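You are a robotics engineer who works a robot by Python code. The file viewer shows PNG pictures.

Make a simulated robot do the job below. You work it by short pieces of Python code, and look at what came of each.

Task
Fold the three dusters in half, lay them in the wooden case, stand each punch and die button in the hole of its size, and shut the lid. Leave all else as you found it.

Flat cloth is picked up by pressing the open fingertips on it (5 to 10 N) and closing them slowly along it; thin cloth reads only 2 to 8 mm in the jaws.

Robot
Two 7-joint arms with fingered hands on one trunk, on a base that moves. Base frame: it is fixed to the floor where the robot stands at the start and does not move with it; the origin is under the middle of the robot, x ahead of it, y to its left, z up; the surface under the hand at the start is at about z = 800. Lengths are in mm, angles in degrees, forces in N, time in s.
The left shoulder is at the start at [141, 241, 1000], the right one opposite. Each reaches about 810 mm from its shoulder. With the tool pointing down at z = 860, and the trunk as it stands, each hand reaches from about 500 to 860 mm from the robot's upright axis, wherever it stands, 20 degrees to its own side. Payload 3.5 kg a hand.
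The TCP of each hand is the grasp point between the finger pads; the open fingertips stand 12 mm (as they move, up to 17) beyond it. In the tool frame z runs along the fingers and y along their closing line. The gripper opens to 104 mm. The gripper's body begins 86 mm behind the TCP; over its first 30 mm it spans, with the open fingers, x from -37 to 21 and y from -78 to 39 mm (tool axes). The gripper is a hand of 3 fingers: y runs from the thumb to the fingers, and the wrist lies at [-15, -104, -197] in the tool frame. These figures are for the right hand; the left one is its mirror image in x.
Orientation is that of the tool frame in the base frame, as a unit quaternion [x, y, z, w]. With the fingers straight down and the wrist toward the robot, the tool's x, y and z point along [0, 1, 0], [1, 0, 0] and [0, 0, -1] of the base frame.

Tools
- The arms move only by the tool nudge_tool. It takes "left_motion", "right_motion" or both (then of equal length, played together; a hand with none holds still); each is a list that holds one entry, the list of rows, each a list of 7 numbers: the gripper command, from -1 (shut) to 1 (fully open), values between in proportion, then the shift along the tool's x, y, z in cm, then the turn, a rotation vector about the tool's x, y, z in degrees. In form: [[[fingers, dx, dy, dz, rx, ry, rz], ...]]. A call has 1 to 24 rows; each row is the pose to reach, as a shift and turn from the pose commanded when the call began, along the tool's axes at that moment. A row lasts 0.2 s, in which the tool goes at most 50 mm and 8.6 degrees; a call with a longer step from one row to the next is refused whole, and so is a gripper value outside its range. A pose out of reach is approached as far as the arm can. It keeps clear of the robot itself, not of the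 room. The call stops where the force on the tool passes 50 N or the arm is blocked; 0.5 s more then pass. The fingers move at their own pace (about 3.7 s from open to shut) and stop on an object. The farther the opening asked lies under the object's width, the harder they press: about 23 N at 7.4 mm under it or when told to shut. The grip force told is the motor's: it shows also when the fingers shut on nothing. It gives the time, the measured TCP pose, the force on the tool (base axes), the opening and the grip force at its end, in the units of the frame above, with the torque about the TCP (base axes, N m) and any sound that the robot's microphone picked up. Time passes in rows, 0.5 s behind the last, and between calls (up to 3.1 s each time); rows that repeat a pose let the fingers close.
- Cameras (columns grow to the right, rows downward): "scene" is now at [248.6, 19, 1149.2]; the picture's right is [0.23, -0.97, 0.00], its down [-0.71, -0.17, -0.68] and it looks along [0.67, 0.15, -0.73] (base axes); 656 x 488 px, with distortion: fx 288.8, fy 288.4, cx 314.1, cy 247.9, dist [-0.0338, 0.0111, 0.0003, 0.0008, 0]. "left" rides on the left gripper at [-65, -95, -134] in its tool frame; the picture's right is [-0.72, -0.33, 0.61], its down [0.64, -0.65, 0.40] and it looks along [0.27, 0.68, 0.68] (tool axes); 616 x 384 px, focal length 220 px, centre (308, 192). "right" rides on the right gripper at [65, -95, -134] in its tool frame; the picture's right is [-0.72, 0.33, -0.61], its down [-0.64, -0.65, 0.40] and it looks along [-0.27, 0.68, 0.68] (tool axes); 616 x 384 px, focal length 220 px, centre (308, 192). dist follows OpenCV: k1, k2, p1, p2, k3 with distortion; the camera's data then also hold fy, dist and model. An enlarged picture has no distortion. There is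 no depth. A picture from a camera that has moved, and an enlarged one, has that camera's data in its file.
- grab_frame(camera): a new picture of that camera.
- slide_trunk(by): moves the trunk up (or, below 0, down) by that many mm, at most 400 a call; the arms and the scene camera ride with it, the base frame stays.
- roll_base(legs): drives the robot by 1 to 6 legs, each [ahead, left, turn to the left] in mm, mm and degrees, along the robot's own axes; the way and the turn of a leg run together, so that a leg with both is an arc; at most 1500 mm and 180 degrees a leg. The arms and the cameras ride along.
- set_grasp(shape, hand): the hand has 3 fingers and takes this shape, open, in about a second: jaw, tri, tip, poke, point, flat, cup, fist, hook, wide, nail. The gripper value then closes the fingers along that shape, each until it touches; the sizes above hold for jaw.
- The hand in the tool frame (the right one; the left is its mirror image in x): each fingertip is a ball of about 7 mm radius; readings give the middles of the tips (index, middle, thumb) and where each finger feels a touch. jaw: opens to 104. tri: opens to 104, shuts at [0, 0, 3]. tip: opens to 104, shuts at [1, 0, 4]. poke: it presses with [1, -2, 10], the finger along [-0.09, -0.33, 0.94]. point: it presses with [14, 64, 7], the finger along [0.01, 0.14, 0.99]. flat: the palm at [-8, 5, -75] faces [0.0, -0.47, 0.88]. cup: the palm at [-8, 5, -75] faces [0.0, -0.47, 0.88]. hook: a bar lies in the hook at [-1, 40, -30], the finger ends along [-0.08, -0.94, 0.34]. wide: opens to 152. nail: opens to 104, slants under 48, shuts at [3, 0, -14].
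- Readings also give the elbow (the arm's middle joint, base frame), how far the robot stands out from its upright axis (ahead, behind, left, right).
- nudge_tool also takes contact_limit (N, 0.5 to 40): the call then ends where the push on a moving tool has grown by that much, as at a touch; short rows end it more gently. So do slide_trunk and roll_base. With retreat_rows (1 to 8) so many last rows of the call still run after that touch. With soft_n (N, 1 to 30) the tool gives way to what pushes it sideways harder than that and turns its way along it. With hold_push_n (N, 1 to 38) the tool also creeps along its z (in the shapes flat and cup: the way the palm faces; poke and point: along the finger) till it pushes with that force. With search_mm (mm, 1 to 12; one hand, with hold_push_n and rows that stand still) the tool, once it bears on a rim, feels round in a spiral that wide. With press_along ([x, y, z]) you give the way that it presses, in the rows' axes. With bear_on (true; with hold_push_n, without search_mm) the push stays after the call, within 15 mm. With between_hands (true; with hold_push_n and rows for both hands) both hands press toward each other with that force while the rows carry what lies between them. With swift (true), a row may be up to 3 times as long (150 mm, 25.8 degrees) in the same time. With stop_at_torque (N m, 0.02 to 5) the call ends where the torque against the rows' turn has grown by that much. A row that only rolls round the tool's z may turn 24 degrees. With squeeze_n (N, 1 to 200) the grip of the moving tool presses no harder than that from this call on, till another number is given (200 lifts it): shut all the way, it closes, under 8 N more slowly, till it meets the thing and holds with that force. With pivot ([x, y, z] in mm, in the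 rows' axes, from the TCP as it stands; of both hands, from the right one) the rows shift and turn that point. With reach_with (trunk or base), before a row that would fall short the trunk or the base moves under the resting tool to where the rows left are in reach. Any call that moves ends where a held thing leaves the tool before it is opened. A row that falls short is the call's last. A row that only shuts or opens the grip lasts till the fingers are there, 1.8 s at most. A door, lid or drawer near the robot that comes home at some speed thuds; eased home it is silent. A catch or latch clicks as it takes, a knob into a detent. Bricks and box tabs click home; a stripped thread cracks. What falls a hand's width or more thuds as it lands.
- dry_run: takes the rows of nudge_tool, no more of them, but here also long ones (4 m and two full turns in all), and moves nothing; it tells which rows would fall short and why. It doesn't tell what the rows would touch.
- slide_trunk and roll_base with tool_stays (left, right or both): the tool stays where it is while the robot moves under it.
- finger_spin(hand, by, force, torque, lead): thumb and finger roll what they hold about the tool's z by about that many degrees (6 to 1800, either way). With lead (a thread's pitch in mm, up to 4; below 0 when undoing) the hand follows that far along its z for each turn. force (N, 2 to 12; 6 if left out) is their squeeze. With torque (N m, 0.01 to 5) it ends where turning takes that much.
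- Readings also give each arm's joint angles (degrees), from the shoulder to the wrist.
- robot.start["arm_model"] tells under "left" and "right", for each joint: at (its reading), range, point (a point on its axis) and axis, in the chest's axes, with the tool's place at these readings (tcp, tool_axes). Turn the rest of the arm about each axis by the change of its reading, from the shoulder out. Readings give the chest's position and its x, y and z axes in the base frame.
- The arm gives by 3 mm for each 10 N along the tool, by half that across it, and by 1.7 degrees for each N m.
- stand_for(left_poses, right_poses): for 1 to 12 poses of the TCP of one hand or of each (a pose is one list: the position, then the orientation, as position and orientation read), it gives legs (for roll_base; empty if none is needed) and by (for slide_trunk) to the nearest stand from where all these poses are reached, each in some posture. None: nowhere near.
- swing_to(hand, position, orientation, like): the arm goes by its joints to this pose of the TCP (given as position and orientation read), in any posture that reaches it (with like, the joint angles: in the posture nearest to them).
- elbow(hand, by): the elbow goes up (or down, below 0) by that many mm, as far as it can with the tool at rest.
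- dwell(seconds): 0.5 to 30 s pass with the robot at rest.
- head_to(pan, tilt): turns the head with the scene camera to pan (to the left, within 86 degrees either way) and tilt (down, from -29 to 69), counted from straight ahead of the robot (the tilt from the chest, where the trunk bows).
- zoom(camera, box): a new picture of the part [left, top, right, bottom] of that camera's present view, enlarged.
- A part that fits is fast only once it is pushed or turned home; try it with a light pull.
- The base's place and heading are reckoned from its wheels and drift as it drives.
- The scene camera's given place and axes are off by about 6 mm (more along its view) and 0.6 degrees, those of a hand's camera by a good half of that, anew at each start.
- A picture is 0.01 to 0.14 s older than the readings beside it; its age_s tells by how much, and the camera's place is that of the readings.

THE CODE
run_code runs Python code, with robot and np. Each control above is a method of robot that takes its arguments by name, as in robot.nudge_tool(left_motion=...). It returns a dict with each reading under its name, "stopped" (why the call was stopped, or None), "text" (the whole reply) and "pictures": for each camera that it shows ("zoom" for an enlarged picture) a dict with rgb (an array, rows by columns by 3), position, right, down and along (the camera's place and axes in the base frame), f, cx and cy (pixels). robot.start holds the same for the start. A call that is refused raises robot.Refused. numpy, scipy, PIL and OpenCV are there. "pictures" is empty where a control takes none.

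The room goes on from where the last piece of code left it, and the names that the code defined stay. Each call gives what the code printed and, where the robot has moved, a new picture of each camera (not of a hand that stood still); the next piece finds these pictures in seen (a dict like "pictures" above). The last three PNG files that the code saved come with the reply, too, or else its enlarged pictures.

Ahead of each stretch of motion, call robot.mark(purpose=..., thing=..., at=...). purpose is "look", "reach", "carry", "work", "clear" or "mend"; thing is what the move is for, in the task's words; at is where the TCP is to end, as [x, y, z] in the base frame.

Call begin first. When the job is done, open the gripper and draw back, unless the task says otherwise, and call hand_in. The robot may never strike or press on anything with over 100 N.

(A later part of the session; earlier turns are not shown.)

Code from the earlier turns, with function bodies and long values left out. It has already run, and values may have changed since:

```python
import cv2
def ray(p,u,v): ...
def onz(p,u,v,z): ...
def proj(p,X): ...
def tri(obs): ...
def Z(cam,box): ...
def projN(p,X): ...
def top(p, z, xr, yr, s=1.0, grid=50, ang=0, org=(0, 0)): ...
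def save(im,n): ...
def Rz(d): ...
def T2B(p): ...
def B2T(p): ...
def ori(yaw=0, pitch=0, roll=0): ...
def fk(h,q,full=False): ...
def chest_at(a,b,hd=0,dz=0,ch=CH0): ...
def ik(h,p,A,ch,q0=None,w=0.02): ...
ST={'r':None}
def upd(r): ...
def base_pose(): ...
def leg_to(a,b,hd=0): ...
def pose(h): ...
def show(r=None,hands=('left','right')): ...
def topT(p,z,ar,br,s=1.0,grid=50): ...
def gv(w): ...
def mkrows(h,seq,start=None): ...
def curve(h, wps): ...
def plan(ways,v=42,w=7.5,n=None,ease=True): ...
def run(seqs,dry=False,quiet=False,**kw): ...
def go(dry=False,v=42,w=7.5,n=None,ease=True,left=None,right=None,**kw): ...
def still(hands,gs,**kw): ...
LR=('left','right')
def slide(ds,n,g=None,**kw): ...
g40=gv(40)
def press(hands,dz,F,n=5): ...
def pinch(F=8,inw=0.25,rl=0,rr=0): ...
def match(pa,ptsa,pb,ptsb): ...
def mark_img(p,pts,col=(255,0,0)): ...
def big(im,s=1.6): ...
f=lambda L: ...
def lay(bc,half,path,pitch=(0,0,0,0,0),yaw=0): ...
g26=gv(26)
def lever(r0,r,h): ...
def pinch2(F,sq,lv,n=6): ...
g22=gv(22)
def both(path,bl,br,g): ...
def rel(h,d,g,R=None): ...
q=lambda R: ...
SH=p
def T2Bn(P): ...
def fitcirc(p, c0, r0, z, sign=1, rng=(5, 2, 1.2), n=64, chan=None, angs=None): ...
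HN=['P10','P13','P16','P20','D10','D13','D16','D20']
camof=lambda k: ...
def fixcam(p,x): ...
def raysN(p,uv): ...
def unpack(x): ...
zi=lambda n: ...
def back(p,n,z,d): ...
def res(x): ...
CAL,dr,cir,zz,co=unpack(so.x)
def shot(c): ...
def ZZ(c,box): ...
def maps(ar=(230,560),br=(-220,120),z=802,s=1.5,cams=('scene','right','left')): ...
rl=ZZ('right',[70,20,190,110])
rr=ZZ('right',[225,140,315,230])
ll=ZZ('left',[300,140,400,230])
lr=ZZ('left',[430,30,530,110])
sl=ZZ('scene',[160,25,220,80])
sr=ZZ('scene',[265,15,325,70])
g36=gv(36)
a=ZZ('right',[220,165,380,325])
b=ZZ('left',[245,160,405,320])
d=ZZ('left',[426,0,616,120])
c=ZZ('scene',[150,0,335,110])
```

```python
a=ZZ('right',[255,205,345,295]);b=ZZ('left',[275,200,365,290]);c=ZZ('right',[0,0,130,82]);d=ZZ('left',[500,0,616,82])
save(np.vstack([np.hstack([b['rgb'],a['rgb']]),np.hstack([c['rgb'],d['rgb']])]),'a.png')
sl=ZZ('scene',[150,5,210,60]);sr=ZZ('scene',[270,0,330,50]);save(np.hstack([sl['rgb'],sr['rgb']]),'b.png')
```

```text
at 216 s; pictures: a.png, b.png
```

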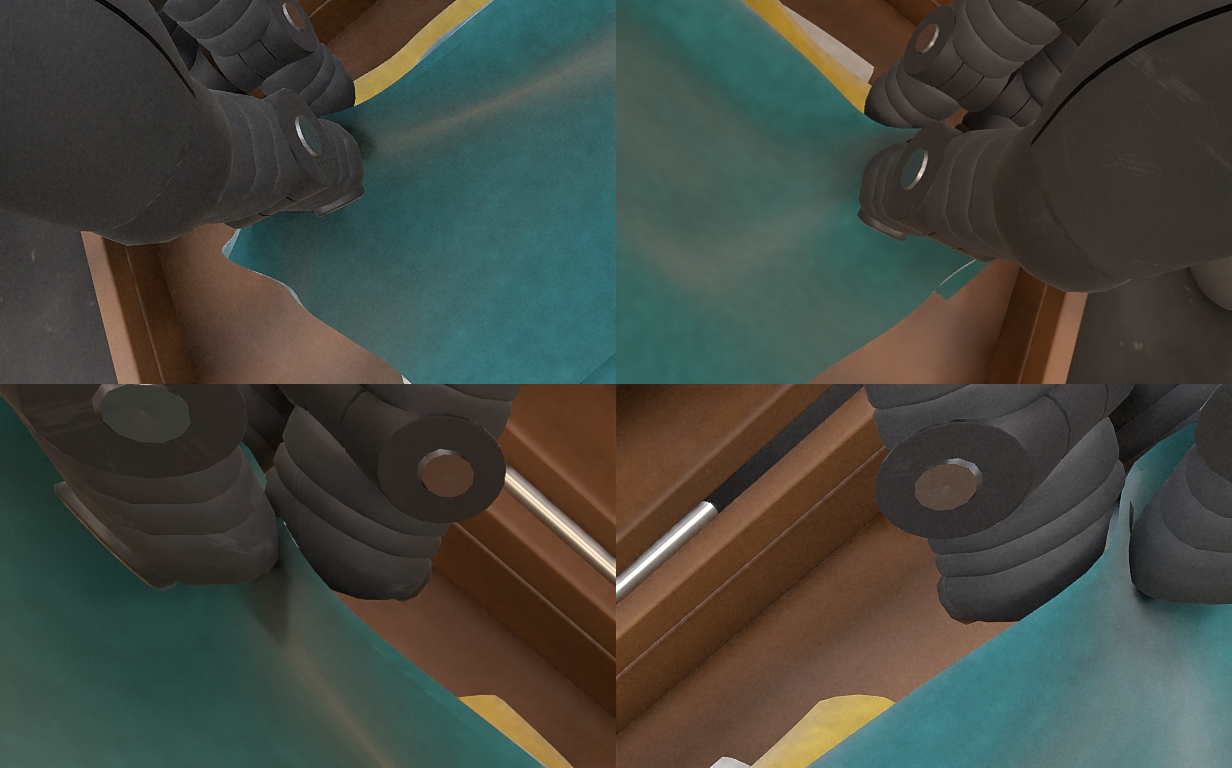

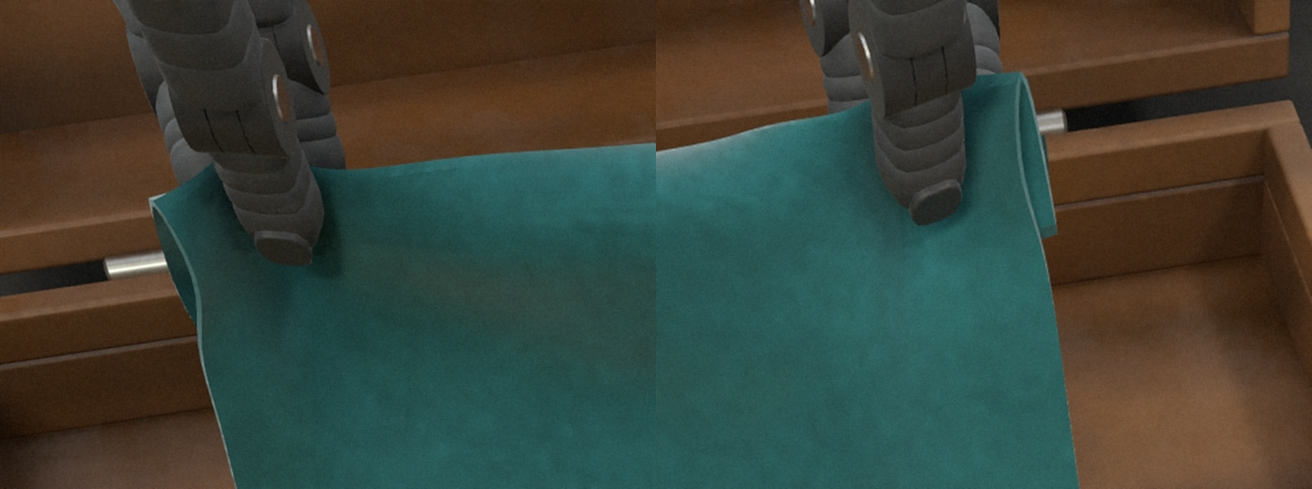

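```python
r=go(left=[([692,43,935],ori(0,0),-1)],right=[([690,-154,933],ori(0,0),-1)],v=14)
c=ZZ('scene',[145,0,335,115]);save(c['rgb'],'b.png')
```

```text
t 217.4 stopped None base [-13.5 -60.   -0.3] chest [94.2, -26.4, 1084.0] {}
  left [692.   43.5 935.7] ypr [ 0.1  0.2 -0. ] F [ 0.5 -0.6  0.1] Tq [0.09, 0.07, 0.04] w 0.0 g 7.0 tips [[-6.4, 5.3, 4.8], [10.7, 3.1, 4.0], [-1.1, -7.9, 4.2]] q [103.0, 19.5, -77.0, 70.6, 55.9, -77.6, 51.1]
  right [ 690.1 -153.8  932.7] ypr [-0.  -0.1  0.1] F [ 0.5 -0.5 -1.8] Tq [0.11, -0.04, 0.03] w 0.0 g 7.0 tips [[7.7, 2.8, 4.5], [-11.0, 0.7, 5.3], [-0.5, -10.6, 3.7]] q [114.8, 17.4, -98.4, 69.0, -109.0, 66.4, -122.7]
at 218 s; pictures: scene, right, left, b.png
```

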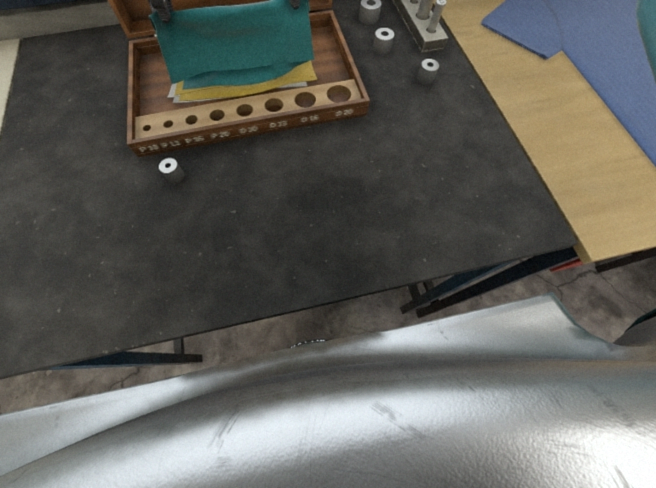

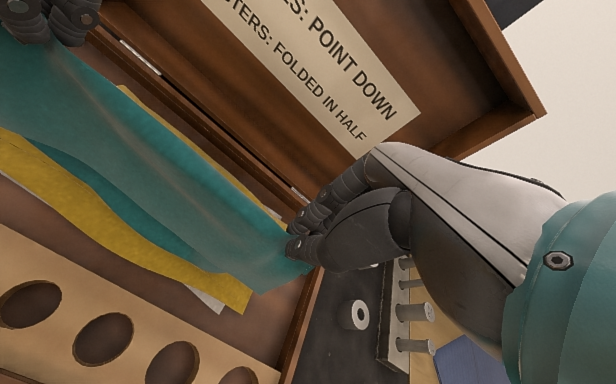

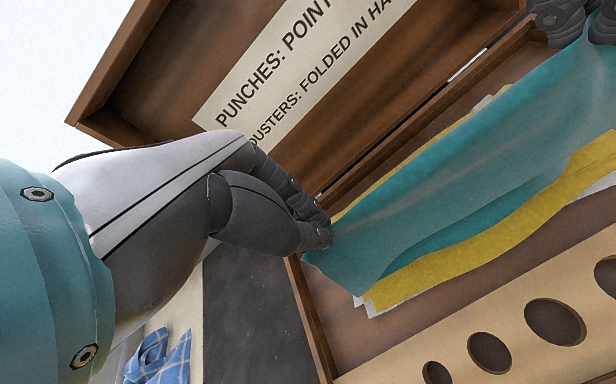

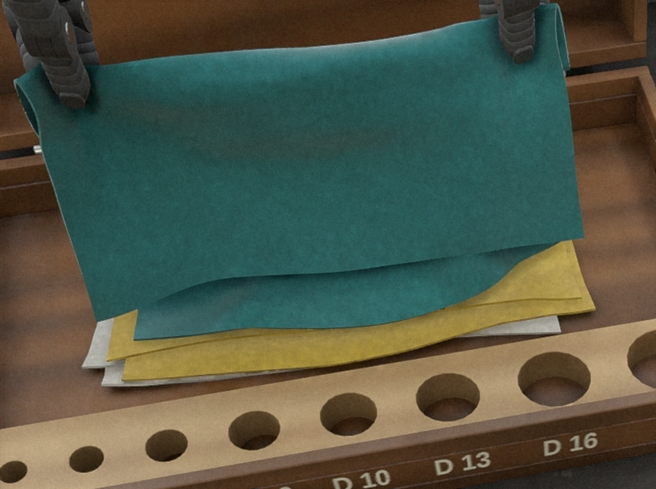

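```python
L_=shot('left');R_=shot('right')
for u,v in[(133,339),(250,328),(340,328),(440,312)]: print('bottom edge',B2T(onz(c,u,v,816)))
for u,v in[(106,360),(250,337),(420,315),(580,297)]: print('yellow top edge',B2T(onz(c,u,v,814)))
X,e=tri([(c,97,321),(L_,358,298)]);print('top left corner',B2T(X),e)
X,e=tri([(c,583,237),(R_,257,295)]);print('top right corner',B2T(X),e)
match(L_,[(400,268),(450,228),(500,196),(540,175)],c,[(97,321),(160,297),(220,279),(330,273),(450,258),(583,237)])
```

```text
bottom edge [672.3  63.2 816. ]
bottom edge [667.    0.7 816. ]
bottom edge [656.6 -47.2 816. ]
bottom edge [ 656.9 -102.2  816. ]
yellow top edge [662.4  78.9 814. ]
yellow top edge [662.8   1.7 814. ]
yellow top edge [659.5 -91.2 814. ]
yellow top edge [ 654.2 -180.1  814. ]
top left corner [663.2  73.9 836. ] [0.4 0.4]
top right corner [ 664.5 -182.5  839.5] [1.8 1.8]
(400, 268) [195.3 286.4] [662.  19. 847.] [0. 0.]
(450, 228) [309.  274.1] [669.7 -37.7 838.9] [0.2 0.2]
(500, 196) [397.4 264.6] [669.4 -84.5 837.1] [0.1 0.1]
(540, 175) [454.  257.4] [ 665.6 -114.2  839. ] [0.2 0.2]
at 218 s; pictures: none, as the robot has not moved
```

```python
robot.mark(purpose='work',thing='teal duster (lay the fold again)',at=T2B([759,-153,842]).tolist())
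r=go(left=[([692,43,913],ori(0,0),-1),([712,43,892],ori(0,0),-1),([742,43,864],ori(0,0),-1),([759,43,844],ori(0,0),-1)],right=[([690,-154,911],ori(0,0),-1),([710,-154,890],ori(0,0),-1),([740,-154,862],ori(0,0),-1),([757,-154,841],ori(0,0),-1)],v=15)
robot.mark(purpose='clear',thing='teal duster',at=T2B([640,-185,925]).tolist())
r=still(LR,[g22])
r=go(left=[([767,43,853],ori(0,3),g22),([764,44,885],ori(0,4),g22),([720,50,912],ori(0,2),g26),([640,62,925],ori(0,0),g40)],right=[([766,-154,851],ori(0,4),g22),([762,-154,885],ori(0,5),g22),([720,-160,912],ori(0,2),g26),([640,-185,925],ori(0,0),g40)],v=24)
a=ZZ('right',[0,10,310,270]);b=ZZ('left',[300,30,600,290]);c=ZZ('scene',[160,15,330,110])
save(np.hstack([a['rgb'],b['rgb']]),'a.png');save(c['rgb'],'b.png');STl3=maps(ar=(540,830),br=(-270,160),z=826,s=1.2)
```

```text
t 220.7 stopped None base [-13.5 -60.   -0.3] chest [94.0, -26.5, 1084.6] {}
  left [759.1  42.4 844. ] ypr [-0.   0.2 -0. ] F [-0.2 -0.5  0.2] Tq [0.08, -0.02, 0.06] w 0.0 g 6.8 tips [[-6.4, 5.3, 4.8], [10.7, 3.1, 4.0], [-1.1, -7.9, 4.2]] q [96.7, 4.0, -77.9, 34.2, 55.7, -58.6, 35.5]
  right [ 757.2 -153.6  841.4] ypr [-0.  -0.1  0.1] F [ 0.2 -0.5 -0.9] Tq [0.09, -0.03, 0.05] w 0.0 g 6.7 tips [[7.7, 2.8, 4.5], [-11.0, 0.7, 5.3], [-0.5, -10.6, 3.7]] q [101.8, 0.7, -97.3, 29.9, -106.0, 52.8, -143.0]
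t 221.7 stopped None base [-13.5 -60.   -0.3] chest [94.0, -26.5, 1084.6] {}
  left [759.1  42.7 843.9] ypr [-0.   0.2 -0. ] F [-0.2 -0.3  0.2] Tq [0.06, -0.04, 0.05] w 22.6 g 0.1 tips [[-5.7, 18.1, 3.9], [11.7, 18.3, 3.5], [-1.1, -19.2, 2.6]] q [96.7, 4.1, -77.9, 34.3, 55.7, -58.6, 35.5]
  right [ 757.4 -153.8  841.2] ypr [-0.  -0.1  0.1] F [ 0.3 -0.6 -0.8] Tq [0.06, -0.0, 0.05] w 21.1 g 0.0 tips [[5.8, 18.0, 4.8], [-10.9, 17.6, 3.9], [0.1, -19.0, 2.2]] q [101.8, 0.7, -97.3, 29.9, -106.0, 52.8, -142.9]
t 224.3 stopped None base [-13.5 -60.   -0.3] chest [94.3, -26.4, 1084.0] {}
  left [640.6  62.  925.1] ypr [-0.3 -0.   0.3] F [ 0.6 -0.4  0. ] Tq [0.06, 0.06, 0.04] w 39.2 g 0.0 tips [[-6.3, 26.6, 4.4], [10.7, 27.4, 3.9], [-0.4, -27.2, 2.9]] q [101.4, 29.0, -77.8, 89.5, 55.5, -81.8, 59.2]
  right [ 639.6 -184.7  924.5] ypr [-0.2  0.1  0.1] F [ 0.7 -0.6 -0.9] Tq [0.11, 0.05, 0.07] w 37.9 g 0.0 tips [[6.2, 26.6, 4.1], [-11.0, 27.0, 3.7], [-0.2, -26.9, 2.5]] q [117.9, 28.5, -101.8, 89.3, -111.8, 67.7, -112.8]
at 224 s; pictures: scene, right, left, a.png, b.png, c.png
```

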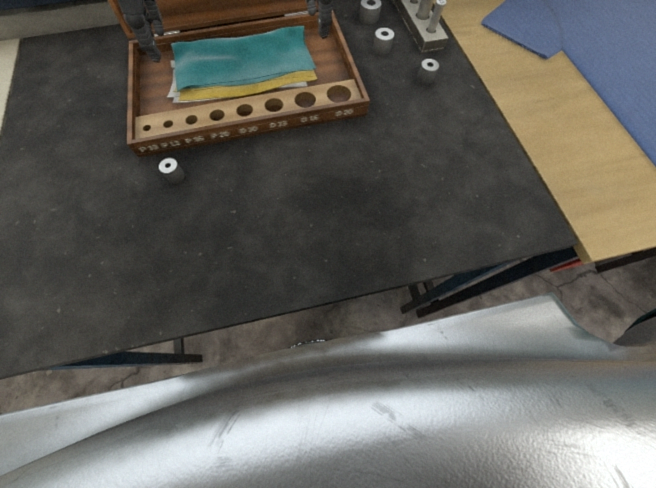

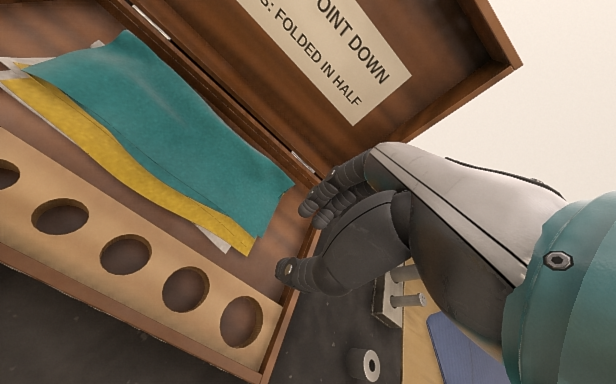

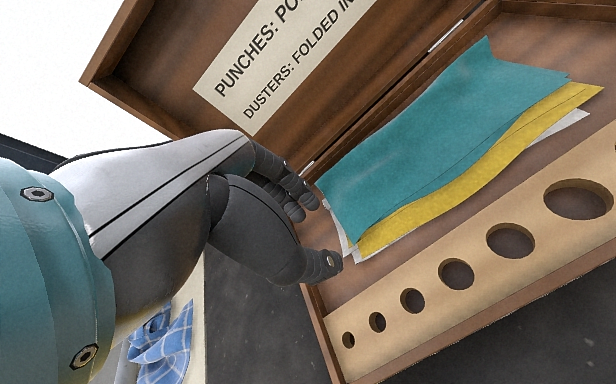

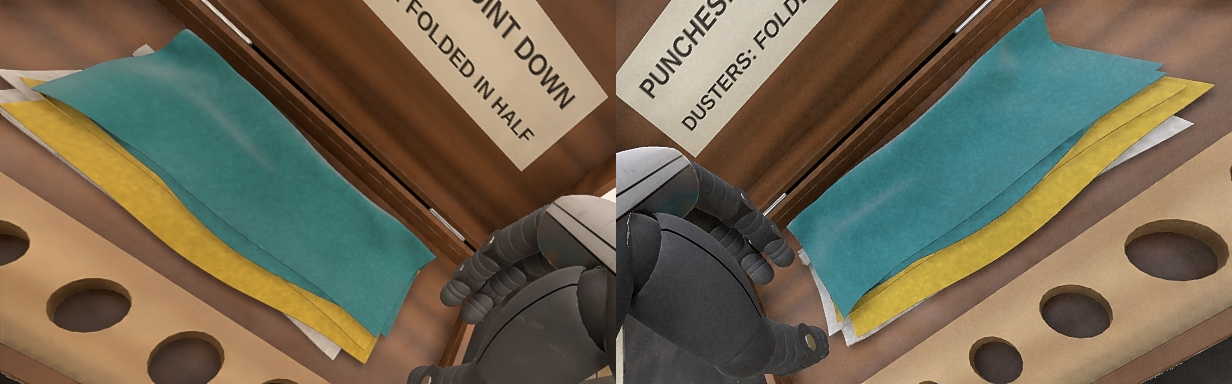

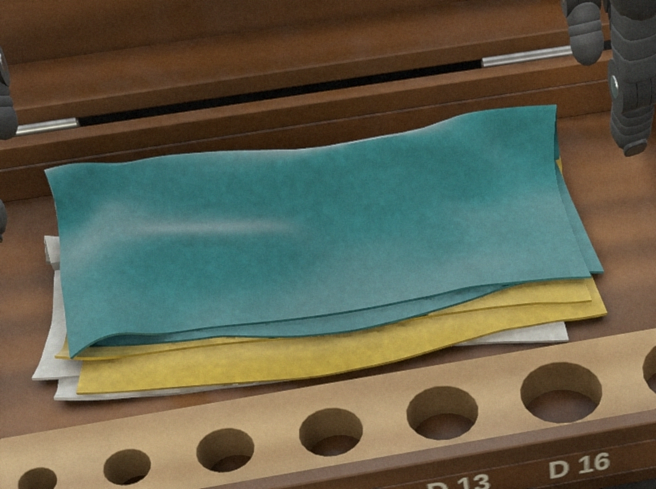

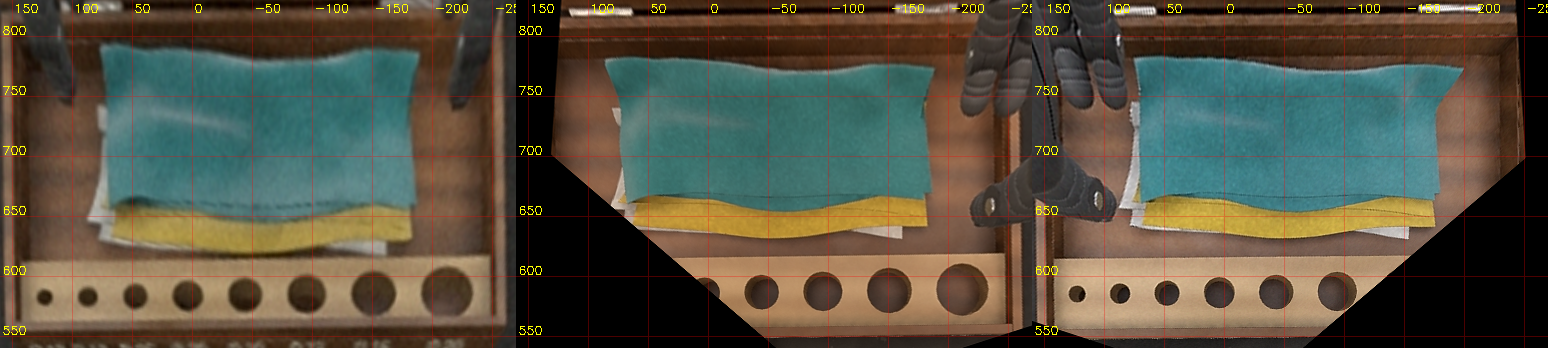

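```python
for k,o in {'Lcrest':[(a,186,29),(c,46,170)],'Rcrest':[(b,427,8),(c,556,104),(a,435,258)],'Lfront':[(a,33,88),(c,73,357),(b,230,318)],'Rfront':[(a,376,336),(b,551,74),(c,590,277)],'Rfront2':[(a,388,334),(b,548,64),(c,604,272)],'yRfront':[(a,367,363),(b,598,84),(c,607,315)],'wR':[(a,334,359),(b,577,125),(c,568,339)]}.items():
    X,e=tri(o);print(k,B2T(X),e)
match(a,[(240,80),(300,132),(345,190),(390,215)],b,[(172,228),(215,185),(275,138),(320,100),(365,50),(427,8)])
sl=ZZ('scene',[160,30,210,80]);sr=ZZ('scene',[280,15,330,65]);save(np.hstack([sl['rgb'],sr['rgb']]),'b.png')
rr=ZZ('right',[240,160,310,230]);ll=ZZ('left',[300,160,370,230]);save(np.hstack([ll['rgb'],rr['rgb']]),'a.png')
```

```text
Lcrest [759.1  68.1 845. ] [0.6 0.6]
Rcrest [ 752.6 -183.5  844.9] [0.9 0.8 0.6]
Lfront [663.3  70.3 820.4] [1.2 0.8 0.4]
Rfront [ 669.3 -182.6  815.1] [1.6 1.1 0.7]
Rfront2 [ 679.4 -192.2  809.3] [2.3 1.7 0.7]
yRfront [ 649.6 -188.2  809.1] [1.  0.8 0.7]
wR [ 638.4 -165.2  807.4] [0.8 1.2 0.5]
(240, 80) [246.3 160.5] [700.3 -16.1 902.7] [0. 0.]
(300, 132) [364.8  50.2] [657.5 -73.4 946.4] [0. 0.]
(345, 190) [427.   8.] [ 658.3 -101.2  938.3] [1.1 1.1]
(390, 215) [392.8  31.2] [ 710.8 -125.6  890.9] [0. 0.]
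at 224 s; pictures: b.png, a.png
```

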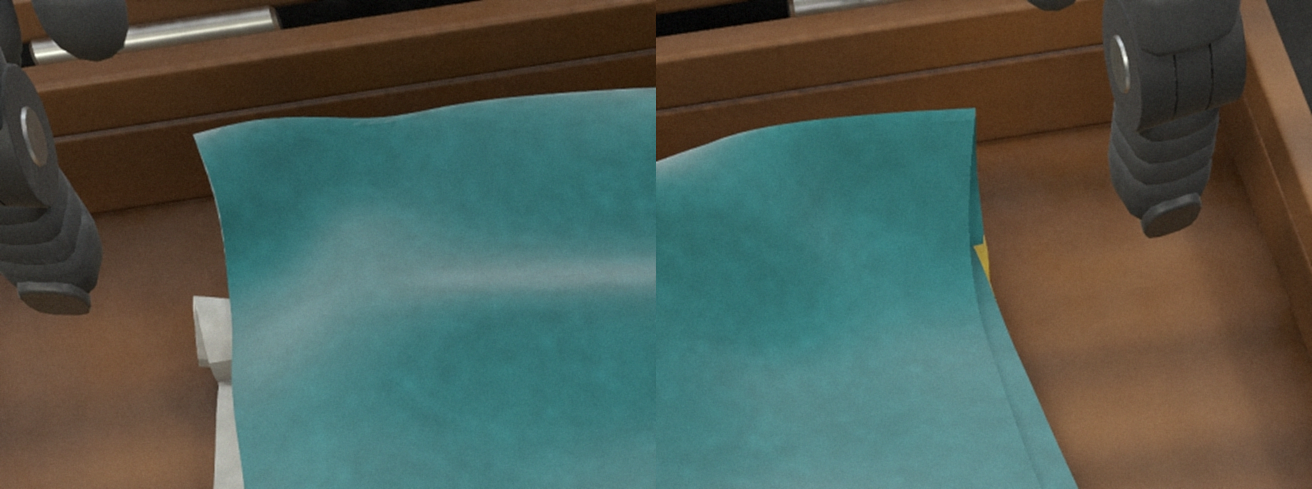

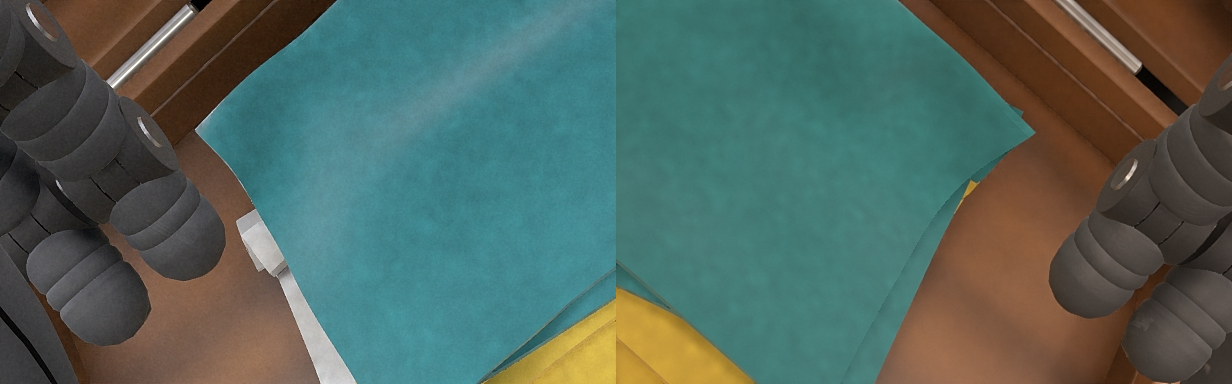

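```python
CI={k:v.copy() for k,v in cir.items()};ZR,ZD,ZP=zz
robot.mark(purpose='reach',thing='die buttons D 10 and D 13',at=T2B([618,-393.5,828.5]).tolist())
r=upd(robot.head_to(pan=-5,tilt=54))
gl,gr=gv(43),gv(47)
r=go(left=[([560,76,915],ori(0),gl),([500,85,885],ori(0),gl),([492,86,858],ori(0),gl)],right=[([630,-290,920],ori(0),gr),([619,-383,890],ori(0),gr),([618,-393.5,858],ori(0),gr)],v=36)
def box_at(p,X,half):
    u,v=proj(p,T2B(X));H,W=p['rgb'].shape[:2];return [max(0,u-half),max(0,v-half),min(W,u+half),min(H,v+half)]
def look(cam,X,mm=45):
    p=shot(cam);d=np.linalg.norm(T2B(X)-p['position']);return ZZ(cam,box_at(p,X,max(32,mm*p['f']/d*1.25)))
def drawc(p,L):
    im=np.ascontiguousarray(p['rgb']).copy()
    for c,r_,z,col in L:
        t=np.linspace(0,2*np.pi,48);u,v=projN(p,T2Bn(np.c_[c[0]+r_*np.cos(t),c[1]+r_*np.sin(t),np.full(48,z)]))
        for x,y in zip(u,v): cv2.circle(im,(int(round(x)),int(round(y))),1,col,-1)
    return im
ims=[]
for h,n in(('left','D'),('right','C')):
    p=look(h,[*CI[n][:2],ZD]);f_=fitcirc(p,CI[n][:2],CI[n][2],ZD,sign=-1,rng=(3,1.5,1));print(n,CI[n],f_ and (f_['c'],f_['r'],f_['frac']))
    ims.append(drawc(p,[(CI[n][:2],CI[n][2],ZD,(255,0,0)),(CI[n][:2],CI[n][2],800,(0,255,0))]))
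save(np.hstack(ims),'a.png')
```

```text
t 227.7 stopped None base [-13.5 -60.   -0.3] chest [94.1, -26.5, 1084.4] {}
  left [491.4  86.2 857.9] ypr [-0.3 -0.   0.3] F [-0.5 -0.5  0.3] Tq [0.1, -0.06, 0.08] w 42.2 g 0.0 tips [[-5.5, 28.8, 4.6], [11.5, 29.1, 4.0], [-0.3, -28.7, 2.6]] q [93.1, 45.5, -83.0, 129.3, 46.6, -89.4, 81.9]
  right [ 618.  -393.7  858.5] ypr [ 0.2 -0.   0. ] F [ 0.6 -0.2 -0.9] Tq [0.04, 0.03, 0.03] w 45.3 g 0.1 tips [[6.3, 29.9, 3.2], [-10.7, 30.3, 3.9], [0.5, -31.0, 2.5]] q [112.3, 58.8, -105.6, 95.4, -112.6, 52.3, -134.0]
D [492.1  87.5  14.1] None
C [ 618.4 -394.9   16. ] (array([ 618.9, -395.4]), np.float64(15.94336195524082), np.float64(0.984375))
at 228 s; pictures: scene, right, left, a.png
```

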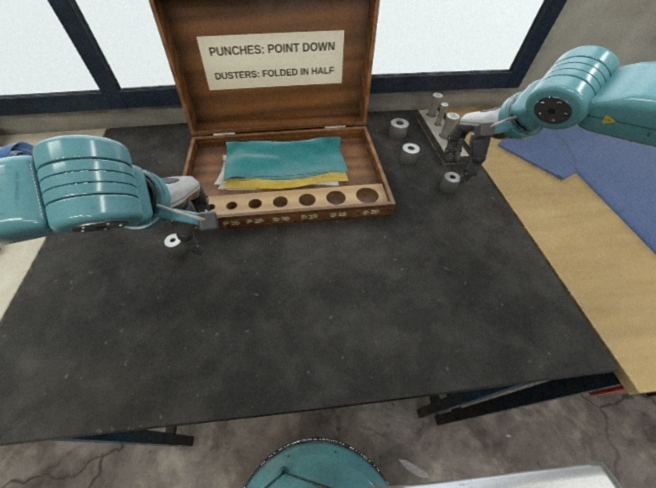

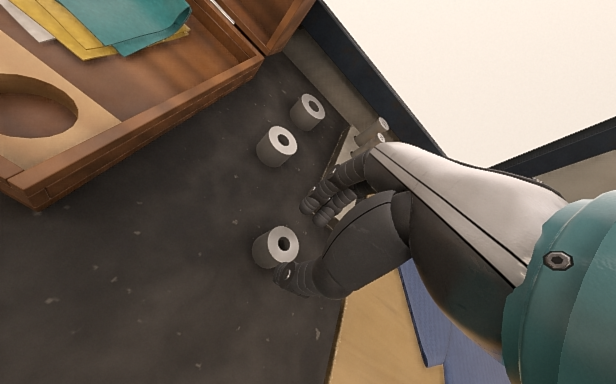

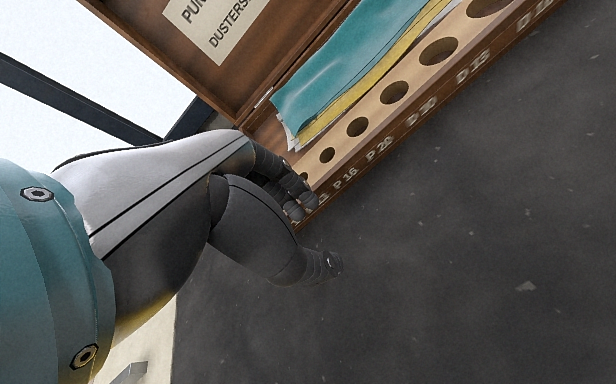

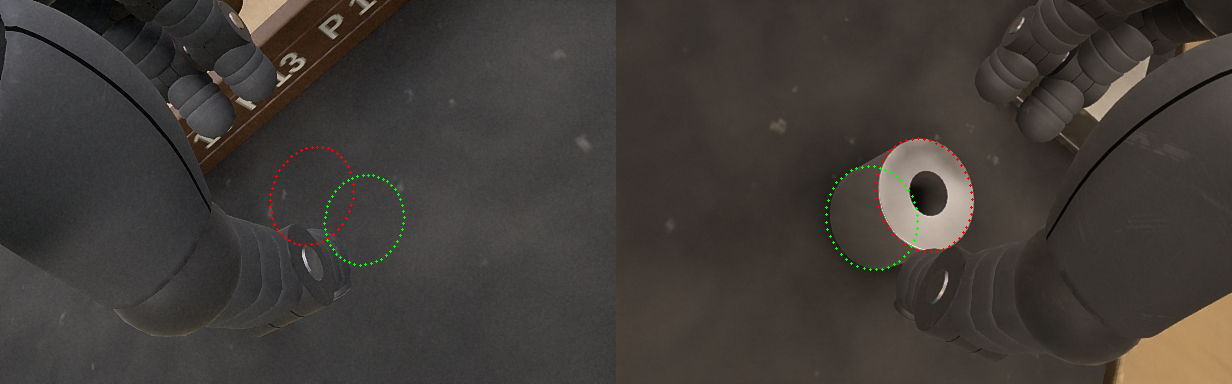

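```python
s=shot('scene');print(proj(s,T2B([492,87.5,830.5])),B2T(onz(s,171,241,830.5)))
p=ZZ('scene',[140,180,240,275]);save(drawc(p,[(CI['D'][:2],14,ZD,(255,0,0))]),'a.png')
print(ST['r']['text'][-500:])
for nm,pp in(('SH',fixcam(SH,CAL['scene'])),('STl3',STl3['scene'])):
    f_=fitcirc(pp,(492,87),14,ZD,sign=-1,rng=(6,2,1));print(nm,f_ and (f_['c'],f_['frac']))
```

```text
[202.9 244.3] [504.3 143.2 830.5]
12.3, 58.8, -105.6, 95.4, -112.6, 52.3, -134.0]
right_elbow: [461.0, -399.0, 1097.0]
left joints allow a turn about the tool's z of: [240.0, -120.0]
right joints allow a turn about the tool's z of: [130.0, -20.0]
trunk travel left (down, up): [-178.0, 576.0]
robot x, y, heading: [10.6, -60.6, 22.3]
stands out: [700.0, 240.0, 500.0, 550.0]
chest position: [94.1, -26.5, 1084.4]
chest axes: [[0.8972, 0.3675, -0.2451], [-0.379, 0.9254, -0.0001], [0.2267, 0.0929, 0.9695]]
head pan, tilt: [-5.1, 53.9]
SH (array([492.1,  87.6]), np.float64(0.78125))
STl3 (array([492.2,  87.7]), np.float64(0.828125))
at 228 s; pictures: a.png
```

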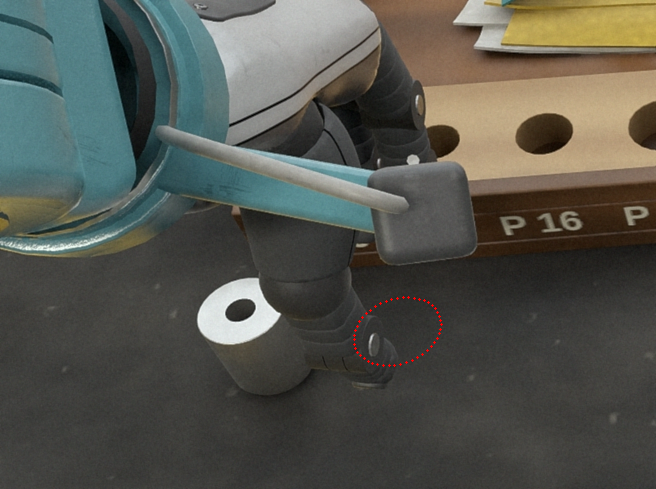

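```python
print(ST['r']['text'])
f_=fitcirc(p,(504,143),14,ZD,sign=-1,rng=(5,2,1));print(f_ and (f_['c'],f_['r'],f_['frac']))
f2=fitcirc(p,(504,143),5,ZD,sign=1,rng=(5,2,1));print(f2 and (f2['c'],f2['r'],f2['frac']))
sp=ZZ('scene',[380,85,480,200]);sk=ZZ('scene',[185,170,400,235])
for n in ['A','B','C','p16','p10','p20','p13']:
    f_=fitcirc(sp,CI[n][:2],CI[n][2],ZD if n in'ABC' else ZP,sign=-1,rng=(4,2,1));print(n,CI[n],f_ and (f_['c'],round(f_['frac'],2)))
for n in HN:
    f_=fitcirc(sk,CI[n][:2],CI[n][2],ZR,sign=1,rng=(4,2,1));print(n,CI[n],f_ and (f_['c'],round(f_['frac'],2)))
a=ZZ('right',[0,0,210,130]);save(a['rgb'],'a.png')
```

```text
time: 227.7
left_position: [420.6, 268.4, 857.9]
left_orientation: [0.557, 0.831, 0.001, -0.002]
left_force: [-0.3, -0.7, 0.3]
left_wrist_torque: [0.12, -0.02, 0.08]
left_gripper_width: 42.2
left_grasp_force: 0.0
left_shape: jaw
left_fingertips: [[-5.5, 28.8, 4.6], [11.5, 29.1, 4.0], [-0.3, -28.7, 2.6]]
left_joint angles: [93.1, 45.5, -83.0, 129.3, 46.6, -89.4, 81.9]
left_elbow: [158.0, 470.0, 1038.0]
right_position: [721.8, -126.0, 858.5]
right_orientation: [0.553, 0.833, 0.0, 0.0]
right_force: [0.6, 0.0, -0.9]
right_wrist_torque: [0.03, 0.04, 0.03]
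right_gripper_width: 45.3
right_grasp_force: 0.1
right_shape: jaw
right_fingertips: [[6.3, 29.9, 3.2], [-10.7, 30.3, 3.9], [0.5, -31.0, 2.5]]
right_joint angles: [112.3, 58.8, -105.6, 95.4, -112.6, 52.3, -134.0]
right_elbow: [461.0, -399.0, 1097.0]
left joints allow a turn about the tool's z of: [240.0, -120.0]
right joints allow a turn about the tool's z of: [130.0, -20.0]
trunk travel left (down, up): [-178.0, 576.0]
robot x, y, heading: [10.6, -60.6, 22.3]
stands out: [700.0, 240.0, 500.0, 550.0]
chest position: [94.1, -26.5, 1084.4]
chest axes: [[0.8972, 0.3675, -0.2451], [-0.379, 0.9254, -0.0001], [0.2267, 0.0929, 0.9695]]
head pan, tilt: [-5.1, 53.9]
(array([505.8, 140.7]), np.float64(13.912932208378635), np.float64(0.765625))
(array([505.9, 140.8]), np.float64(4.812639015237878), np.float64(1.0))
A [ 822.9 -340.9   21.5] (array([ 822.7, -341.3]), np.float64(1.0))
B [ 720.4 -338.4   18.5] (array([ 720.2, -338.9]), np.float64(1.0))
C [ 618.4 -394.9   16. ] (array([ 618.3, -395.1]), np.float64(0.89))
p16 [ 865.1 -437.1   11.6] (array([ 865.1, -437.4]), np.float64(0.94))
p10 [ 821.  -437.9    8. ] (array([ 820.9, -438.1]), np.float64(0.98))
p20 [ 770.9 -438.7   14. ] (array([ 770.7, -439. ]), np.float64(1.0))
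p13 [ 723.  -439.5    9.5] None
P10 [585.7 124.2   7. ] None
P13 [586.1  88.    8.5] (array([585.6,  88.3]), np.float64(0.61))
P16 [586.5  48.4  10.5] (array([586.1,  48.2]), np.float64(1.0))
P20 [587.    4.2  13. ] (array([586.7,   4.1]), np.float64(1.0))
D10 [587.4 -43.9  14.5] (array([587.1, -44.1]), np.float64(1.0))
D13 [588.  -95.5  16.5] (array([587.7, -95.7]), np.float64(1.0))
D16 [ 588.7 -151.7   18.9] (array([ 588.5, -151.8]), np.float64(1.0))
D20 [ 589.5 -213.2   21.9] (array([ 589.2, -213.3]), np.float64(0.94))
at 228 s; pictures: a.png
```

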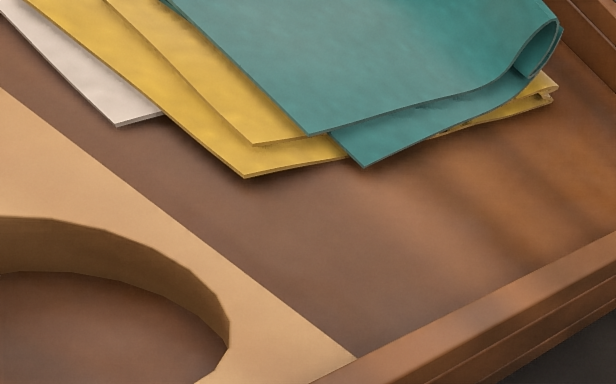

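```python
CI['D']=np.array([505.8,140.7,14.0])
def tcp_for(h,xy,z,yaw,off=(1.5,0.4)):
    # off: part centre in tool (x toward the middle finger, y)
    R=ori(yaw);sx=-1 if h=='right' else 1
    return (np.array([xy[0],xy[1],z])-B2T(R@np.array([sx*off[0],off[1],0]))).tolist()
gl=gv(41)
tl=tcp_for('left',CI['D'],858,40)
r=go(left=[([500,120,864],ori(24),gl),(tl,ori(40),gl)],v=30)
p=look('left',[*CI['D'][:2],ZD]);f_=fitcirc(p,CI['D'][:2],14,ZD,sign=-1,rng=(4,1.5,1));print(f_ and (f_['c'],f_['r'],f_['frac']))
save(drawc(p,[(CI['D'][:2],14,ZD,(255,0,0))]),'a.png')
if f_ and np.linalg.norm(f_['c']-CI['D'][:2])<3:
    r=go(left=[(tcp_for('left',f_['c'],828.5,40),ori(40),gl)],right=[(tcp_for('right',(618.7,-395.3),828.5,0),ori(0),gr)],v=14)
    r=still(LR,[-1,-1],squeeze_n=20)
    pl=look('left',[*CI['D'][:2],ZD-8]);pr=look('right',[*CI['C'][:2],ZD-8])
    save(np.hstack([pl['rgb'],pr['rgb']]),'b.png')
```

```text
t 229.5 stopped None base [-13.5 -59.9  -0.3] chest [94.4, -26.4, 1083.8] {}
  left [507.2 138.8 858.1] ypr [40.5 -0.2 -0.3] F [-0.1 -0.6  0.4] Tq [0.08, -0.01, 0.05] w 40.6 g 0.1 tips [[-5.4, 26.9, 3.8], [11.0, 28.0, 3.4], [-0.5, -28.2, 2.8]] q [98.5, 40.8, -88.2, 121.3, 52.5, -108.4, 115.6]
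(array([505.1, 143.6]), np.float64(13.947712145094137), np.float64(0.453125))
t 230.6 stopped None base [-13.5 -59.9  -0.3] chest [93.6, -27.2, 1083.6] {}
  left [508.3 143.  839.5] ypr [40.1  1.3 -0.1] F [ 3.1  1.2 21.8] Tq [0.53, -0.27, 0.01] w 41.8 g 0.1 tips [[-5.4, 26.9, 3.8], [10.9, 25.6, 1.7], [-0.5, -28.2, 2.8]] q [99.9, 41.0, -94.2, 121.3, 50.2, -105.0, 117.8]
  right [ 617.6 -394.3  828.7] ypr [-0.2  0.1  0.1] F [-0.2 -0.7 -0.4] Tq [0.08, -0.06, 0.06] w 45.3 g 0.1 tips [[6.3, 29.9, 3.2], [-10.7, 30.3, 3.9], [0.5, -31.0, 2.5]] q [109.0, 58.2, -106.6, 94.7, -116.2, 49.4, -131.1]
t 235.9 stopped None base [-13.5 -59.9  -0.3] chest [93.8, -27.1, 1083.3] {}
  left [507.8 143.1 838.9] ypr [40.1  1.3 -0. ] F [ 2.2  1.9 19.9] Tq [0.43, -0.21, 0.0] w 9.4 g 2.3 tips [[-5.8, 3.9, 3.8], [12.0, 26.2, -0.7], [0.7, -5.8, 3.1]] q [99.9, 41.0, -94.2, 121.4, 50.2, -105.1, 117.9]
  right [ 617.9 -394.7  828.5] ypr [-0.2  0.2 -0. ] F [-0.2 -0.5 -0.9] Tq [0.05, -0.07, 0.04] w 22.4 g 20.2 tips [[5.9, 20.1, 3.6], [-11.1, 16.0, 3.9], [-0.3, -20.1, 2.7]] q [109.0, 58.2, -106.6, 94.7, -116.3, 49.3, -131.1]
at 238 s; pictures: scene, right, left, a.png, b.png
```

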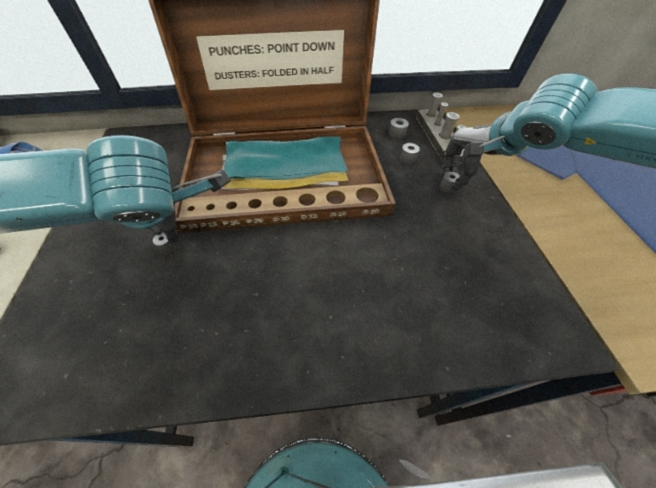

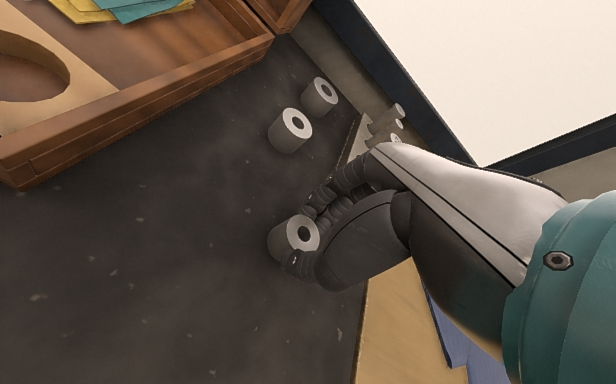

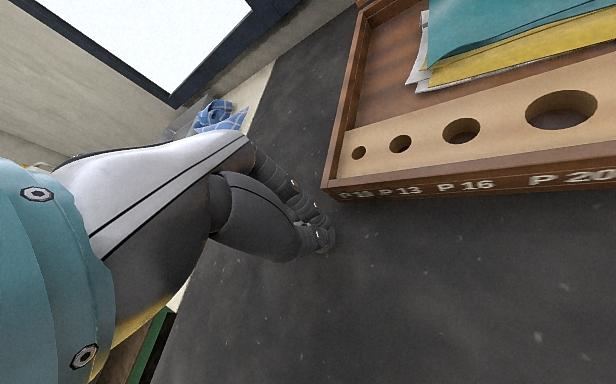

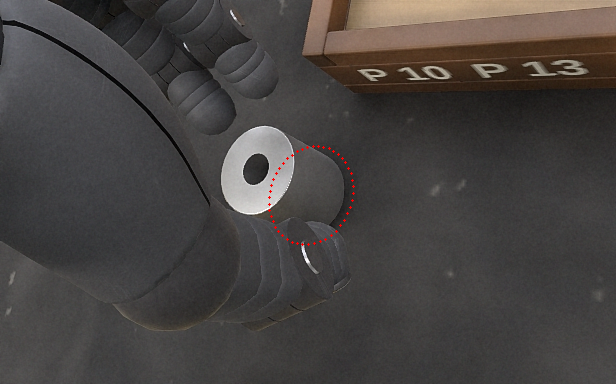

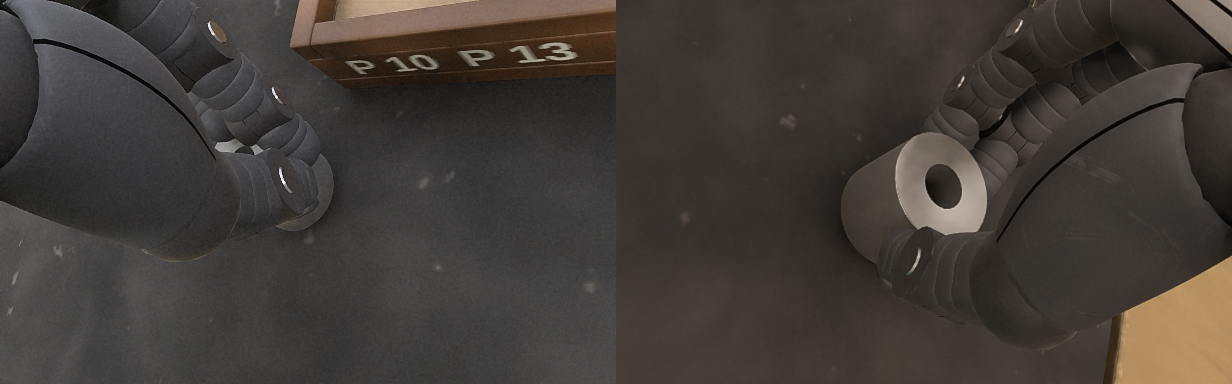

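```python
robot.mark(purpose='mend',thing='die button D 10',at=T2B([508,152,860]).tolist())
r=go(left=[([508,143,850],ori(40),gv(12)),([508,148,860],ori(40),gl)],n=3)
r=still(('left',),[gl])
def find(cam,xy,r_,z,sign=-1,rng=20,mm=45,minf=0.7):
    p=look(cam,[*xy[:2],z],mm);f_=fitcirc(p,xy[:2],r_,z,sign=sign,rng=(rng,1.5,1))
    print(cam,'fit',f_ and (np.round(f_['c'],2).tolist(),round(f_['r'],2),round(f_['frac'],2)))
    im=drawc(p,[(f_['c'],f_['r'],z,(255,0,0))] if f_ else [])
    return (f_['c'] if f_ and f_['frac']>=minf else None),im,p
c1,i1,_=find('left',(510,160),14,ZD,rng=12);c2,i2,_=find('scene',(510,160),5,ZD,sign=1,rng=12)
save(i1,'a.png');save(i2,'b.png')
```

```text
t 240.7 stopped None base [-13.5 -60.   -0.3] chest [94.5, -26.3, 1083.2] {}
  left [505.6 147.3 849. ] ypr [39.7 -1.3  0.4] F [-0.  -0.6 -0.1] Tq [0.08, -0.01, 0.05] w 39.5 g 0.1 tips [[-6.4, 26.4, 3.6], [10.6, 27.3, 4.3], [0.5, -28.1, 2.8]] q [100.7, 42.7, -92.0, 121.4, 53.8, -104.7, 115.3]
t 241.0 stopped None base [-13.5 -60.   -0.3] chest [94.5, -26.4, 1083.2] {}
  left [505.6 147.1 848.8] ypr [39.7 -1.3  0.4] F [-0.1 -0.7 -0.1] Tq [0.11, -0.02, 0.06] w 39.5 g 0.0 tips [[-6.4, 26.4, 3.6], [10.6, 27.3, 4.3], [0.5, -28.1, 2.8]] q [100.7, 42.6, -92.0, 121.4, 53.8, -104.7, 115.4]
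left fit ([511.15, 161.68], np.float64(13.92), np.float64(1.0))
scene fit ([510.36, 160.93], np.float64(4.87), np.float64(1.0))
at 241 s; pictures: scene, left, a.png, b.png
```

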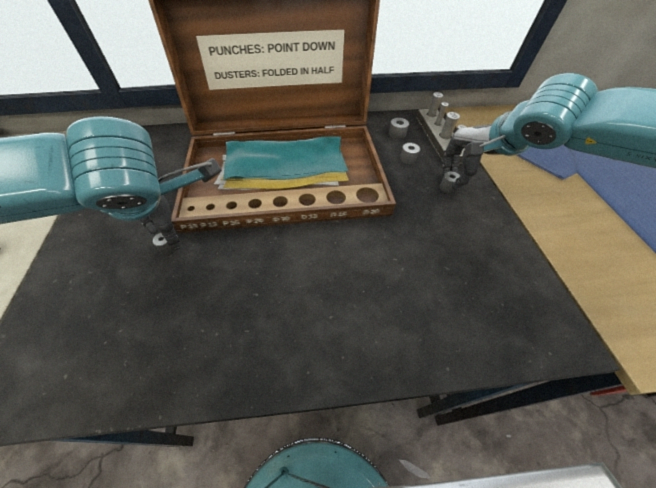

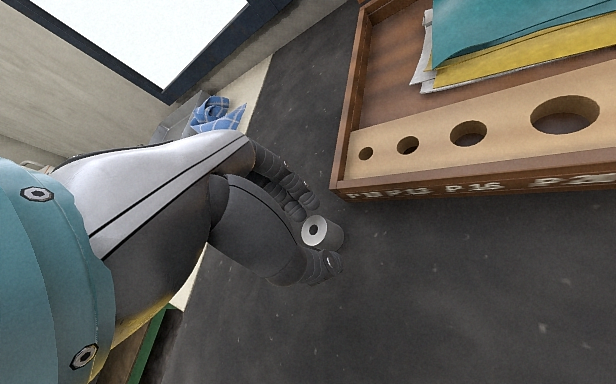

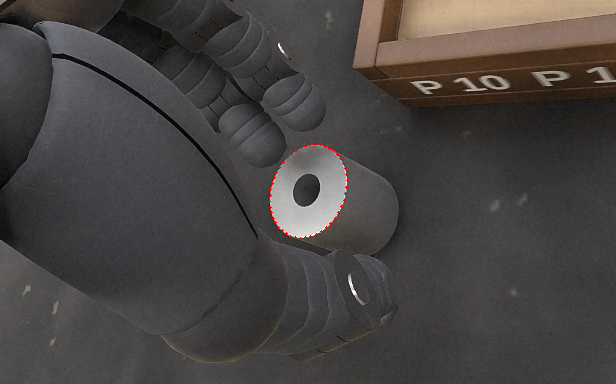

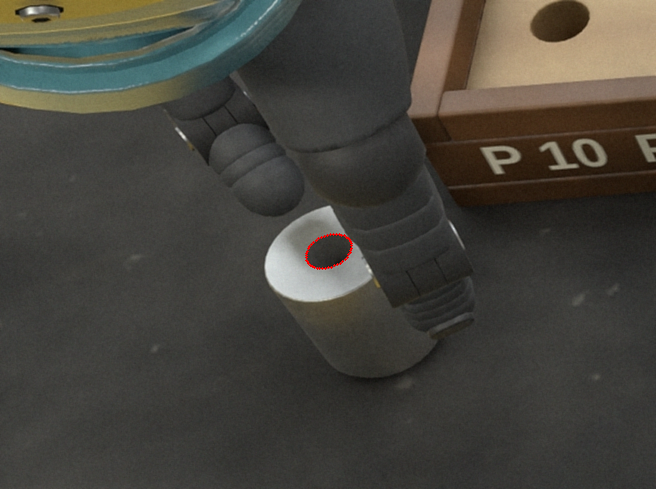

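```python
import inspect
show()
p=shot('scene'); save(p['rgb'],'a.png')
p=shot('left'); save(p['rgb'],'b.png')
p=shot('right'); save(p['rgb'],'c.png')
```

```text
t 241.0 stopped None base [-13.5 -60.   -0.3] chest [94.5, -26.4, 1083.2] {}
  left [505.6 147.1 848.8] ypr [39.7 -1.3  0.4] F [-0.1 -0.7 -0.1] Tq [0.11, -0.02, 0.06] w 39.5 g 0.0 tips [[-6.4, 26.4, 3.6], [10.6, 27.3, 4.3], [0.5, -28.1, 2.8]] q [100.7, 42.6, -92.0, 121.4, 53.8, -104.7, 115.4]
  right [ 618.5 -394.4  828.3] ypr [-0.2  0.1  0.1] F [ 0.2 -0.8 -0.7] Tq [0.04, 0.04, 0.06] w 22.4 g 20.1 tips [[5.9, 20.1, 3.6], [-10.5, 15.7, 3.2], [-0.3, -20.1, 2.7]] q [109.1, 58.2, -106.5, 94.7, -116.2, 49.3, -131.2]
at 241 s; pictures: a.png, b.png, c.png
```

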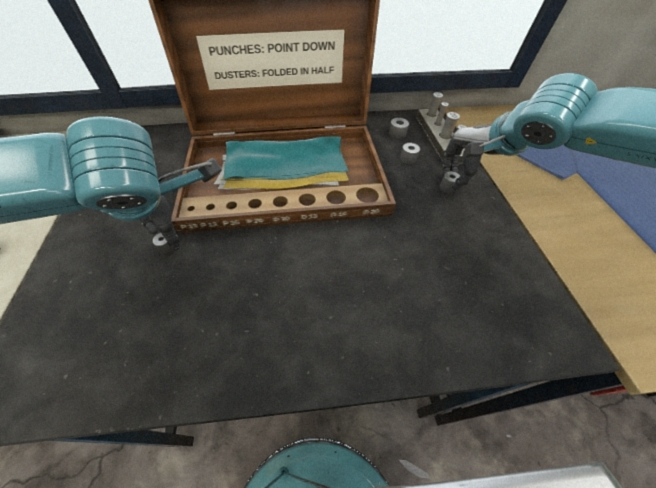

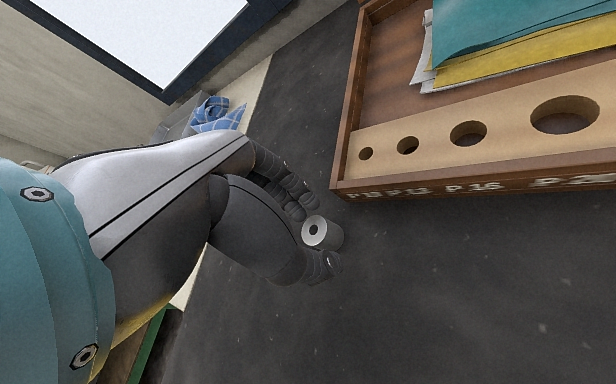

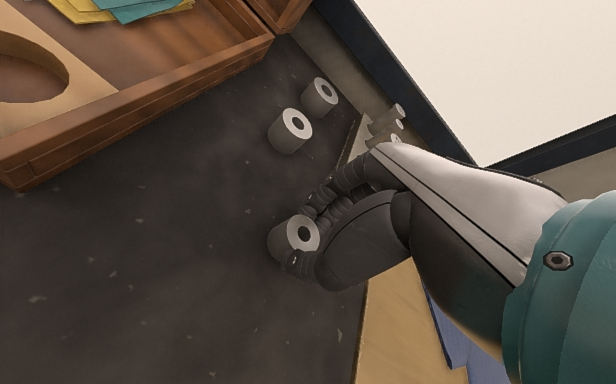

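```python
c1,im1,p1=find('left',(511,161.5),14,ZD,sign=-1,rng=12,mm=35)
c2,im2,p2=find('scene',(511,161.5),14,ZD,sign=-1,rng=12,mm=35)
c3,im3,p3=find('right',(618,-394),16,ZD,sign=-1,rng=8,mm=35)
save(im1,'a.png');save(im2,'b.png');save(im3,'c.png')
print(tcp_for('left',c1 if c1 is not None else (511,161.5),828.5,40))
```

```text
left fit ([511.11, 161.61], np.float64(13.92), np.float64(1.0))
scene fit ([510.35, 160.54], np.float64(13.97), np.float64(0.69))
right fit ([619.39, -395.13], np.float64(15.99), np.float64(0.83))
[511.7649251473147, 160.20069298962446, 828.5]
at 241 s; pictures: a.png, b.png, c.png
```

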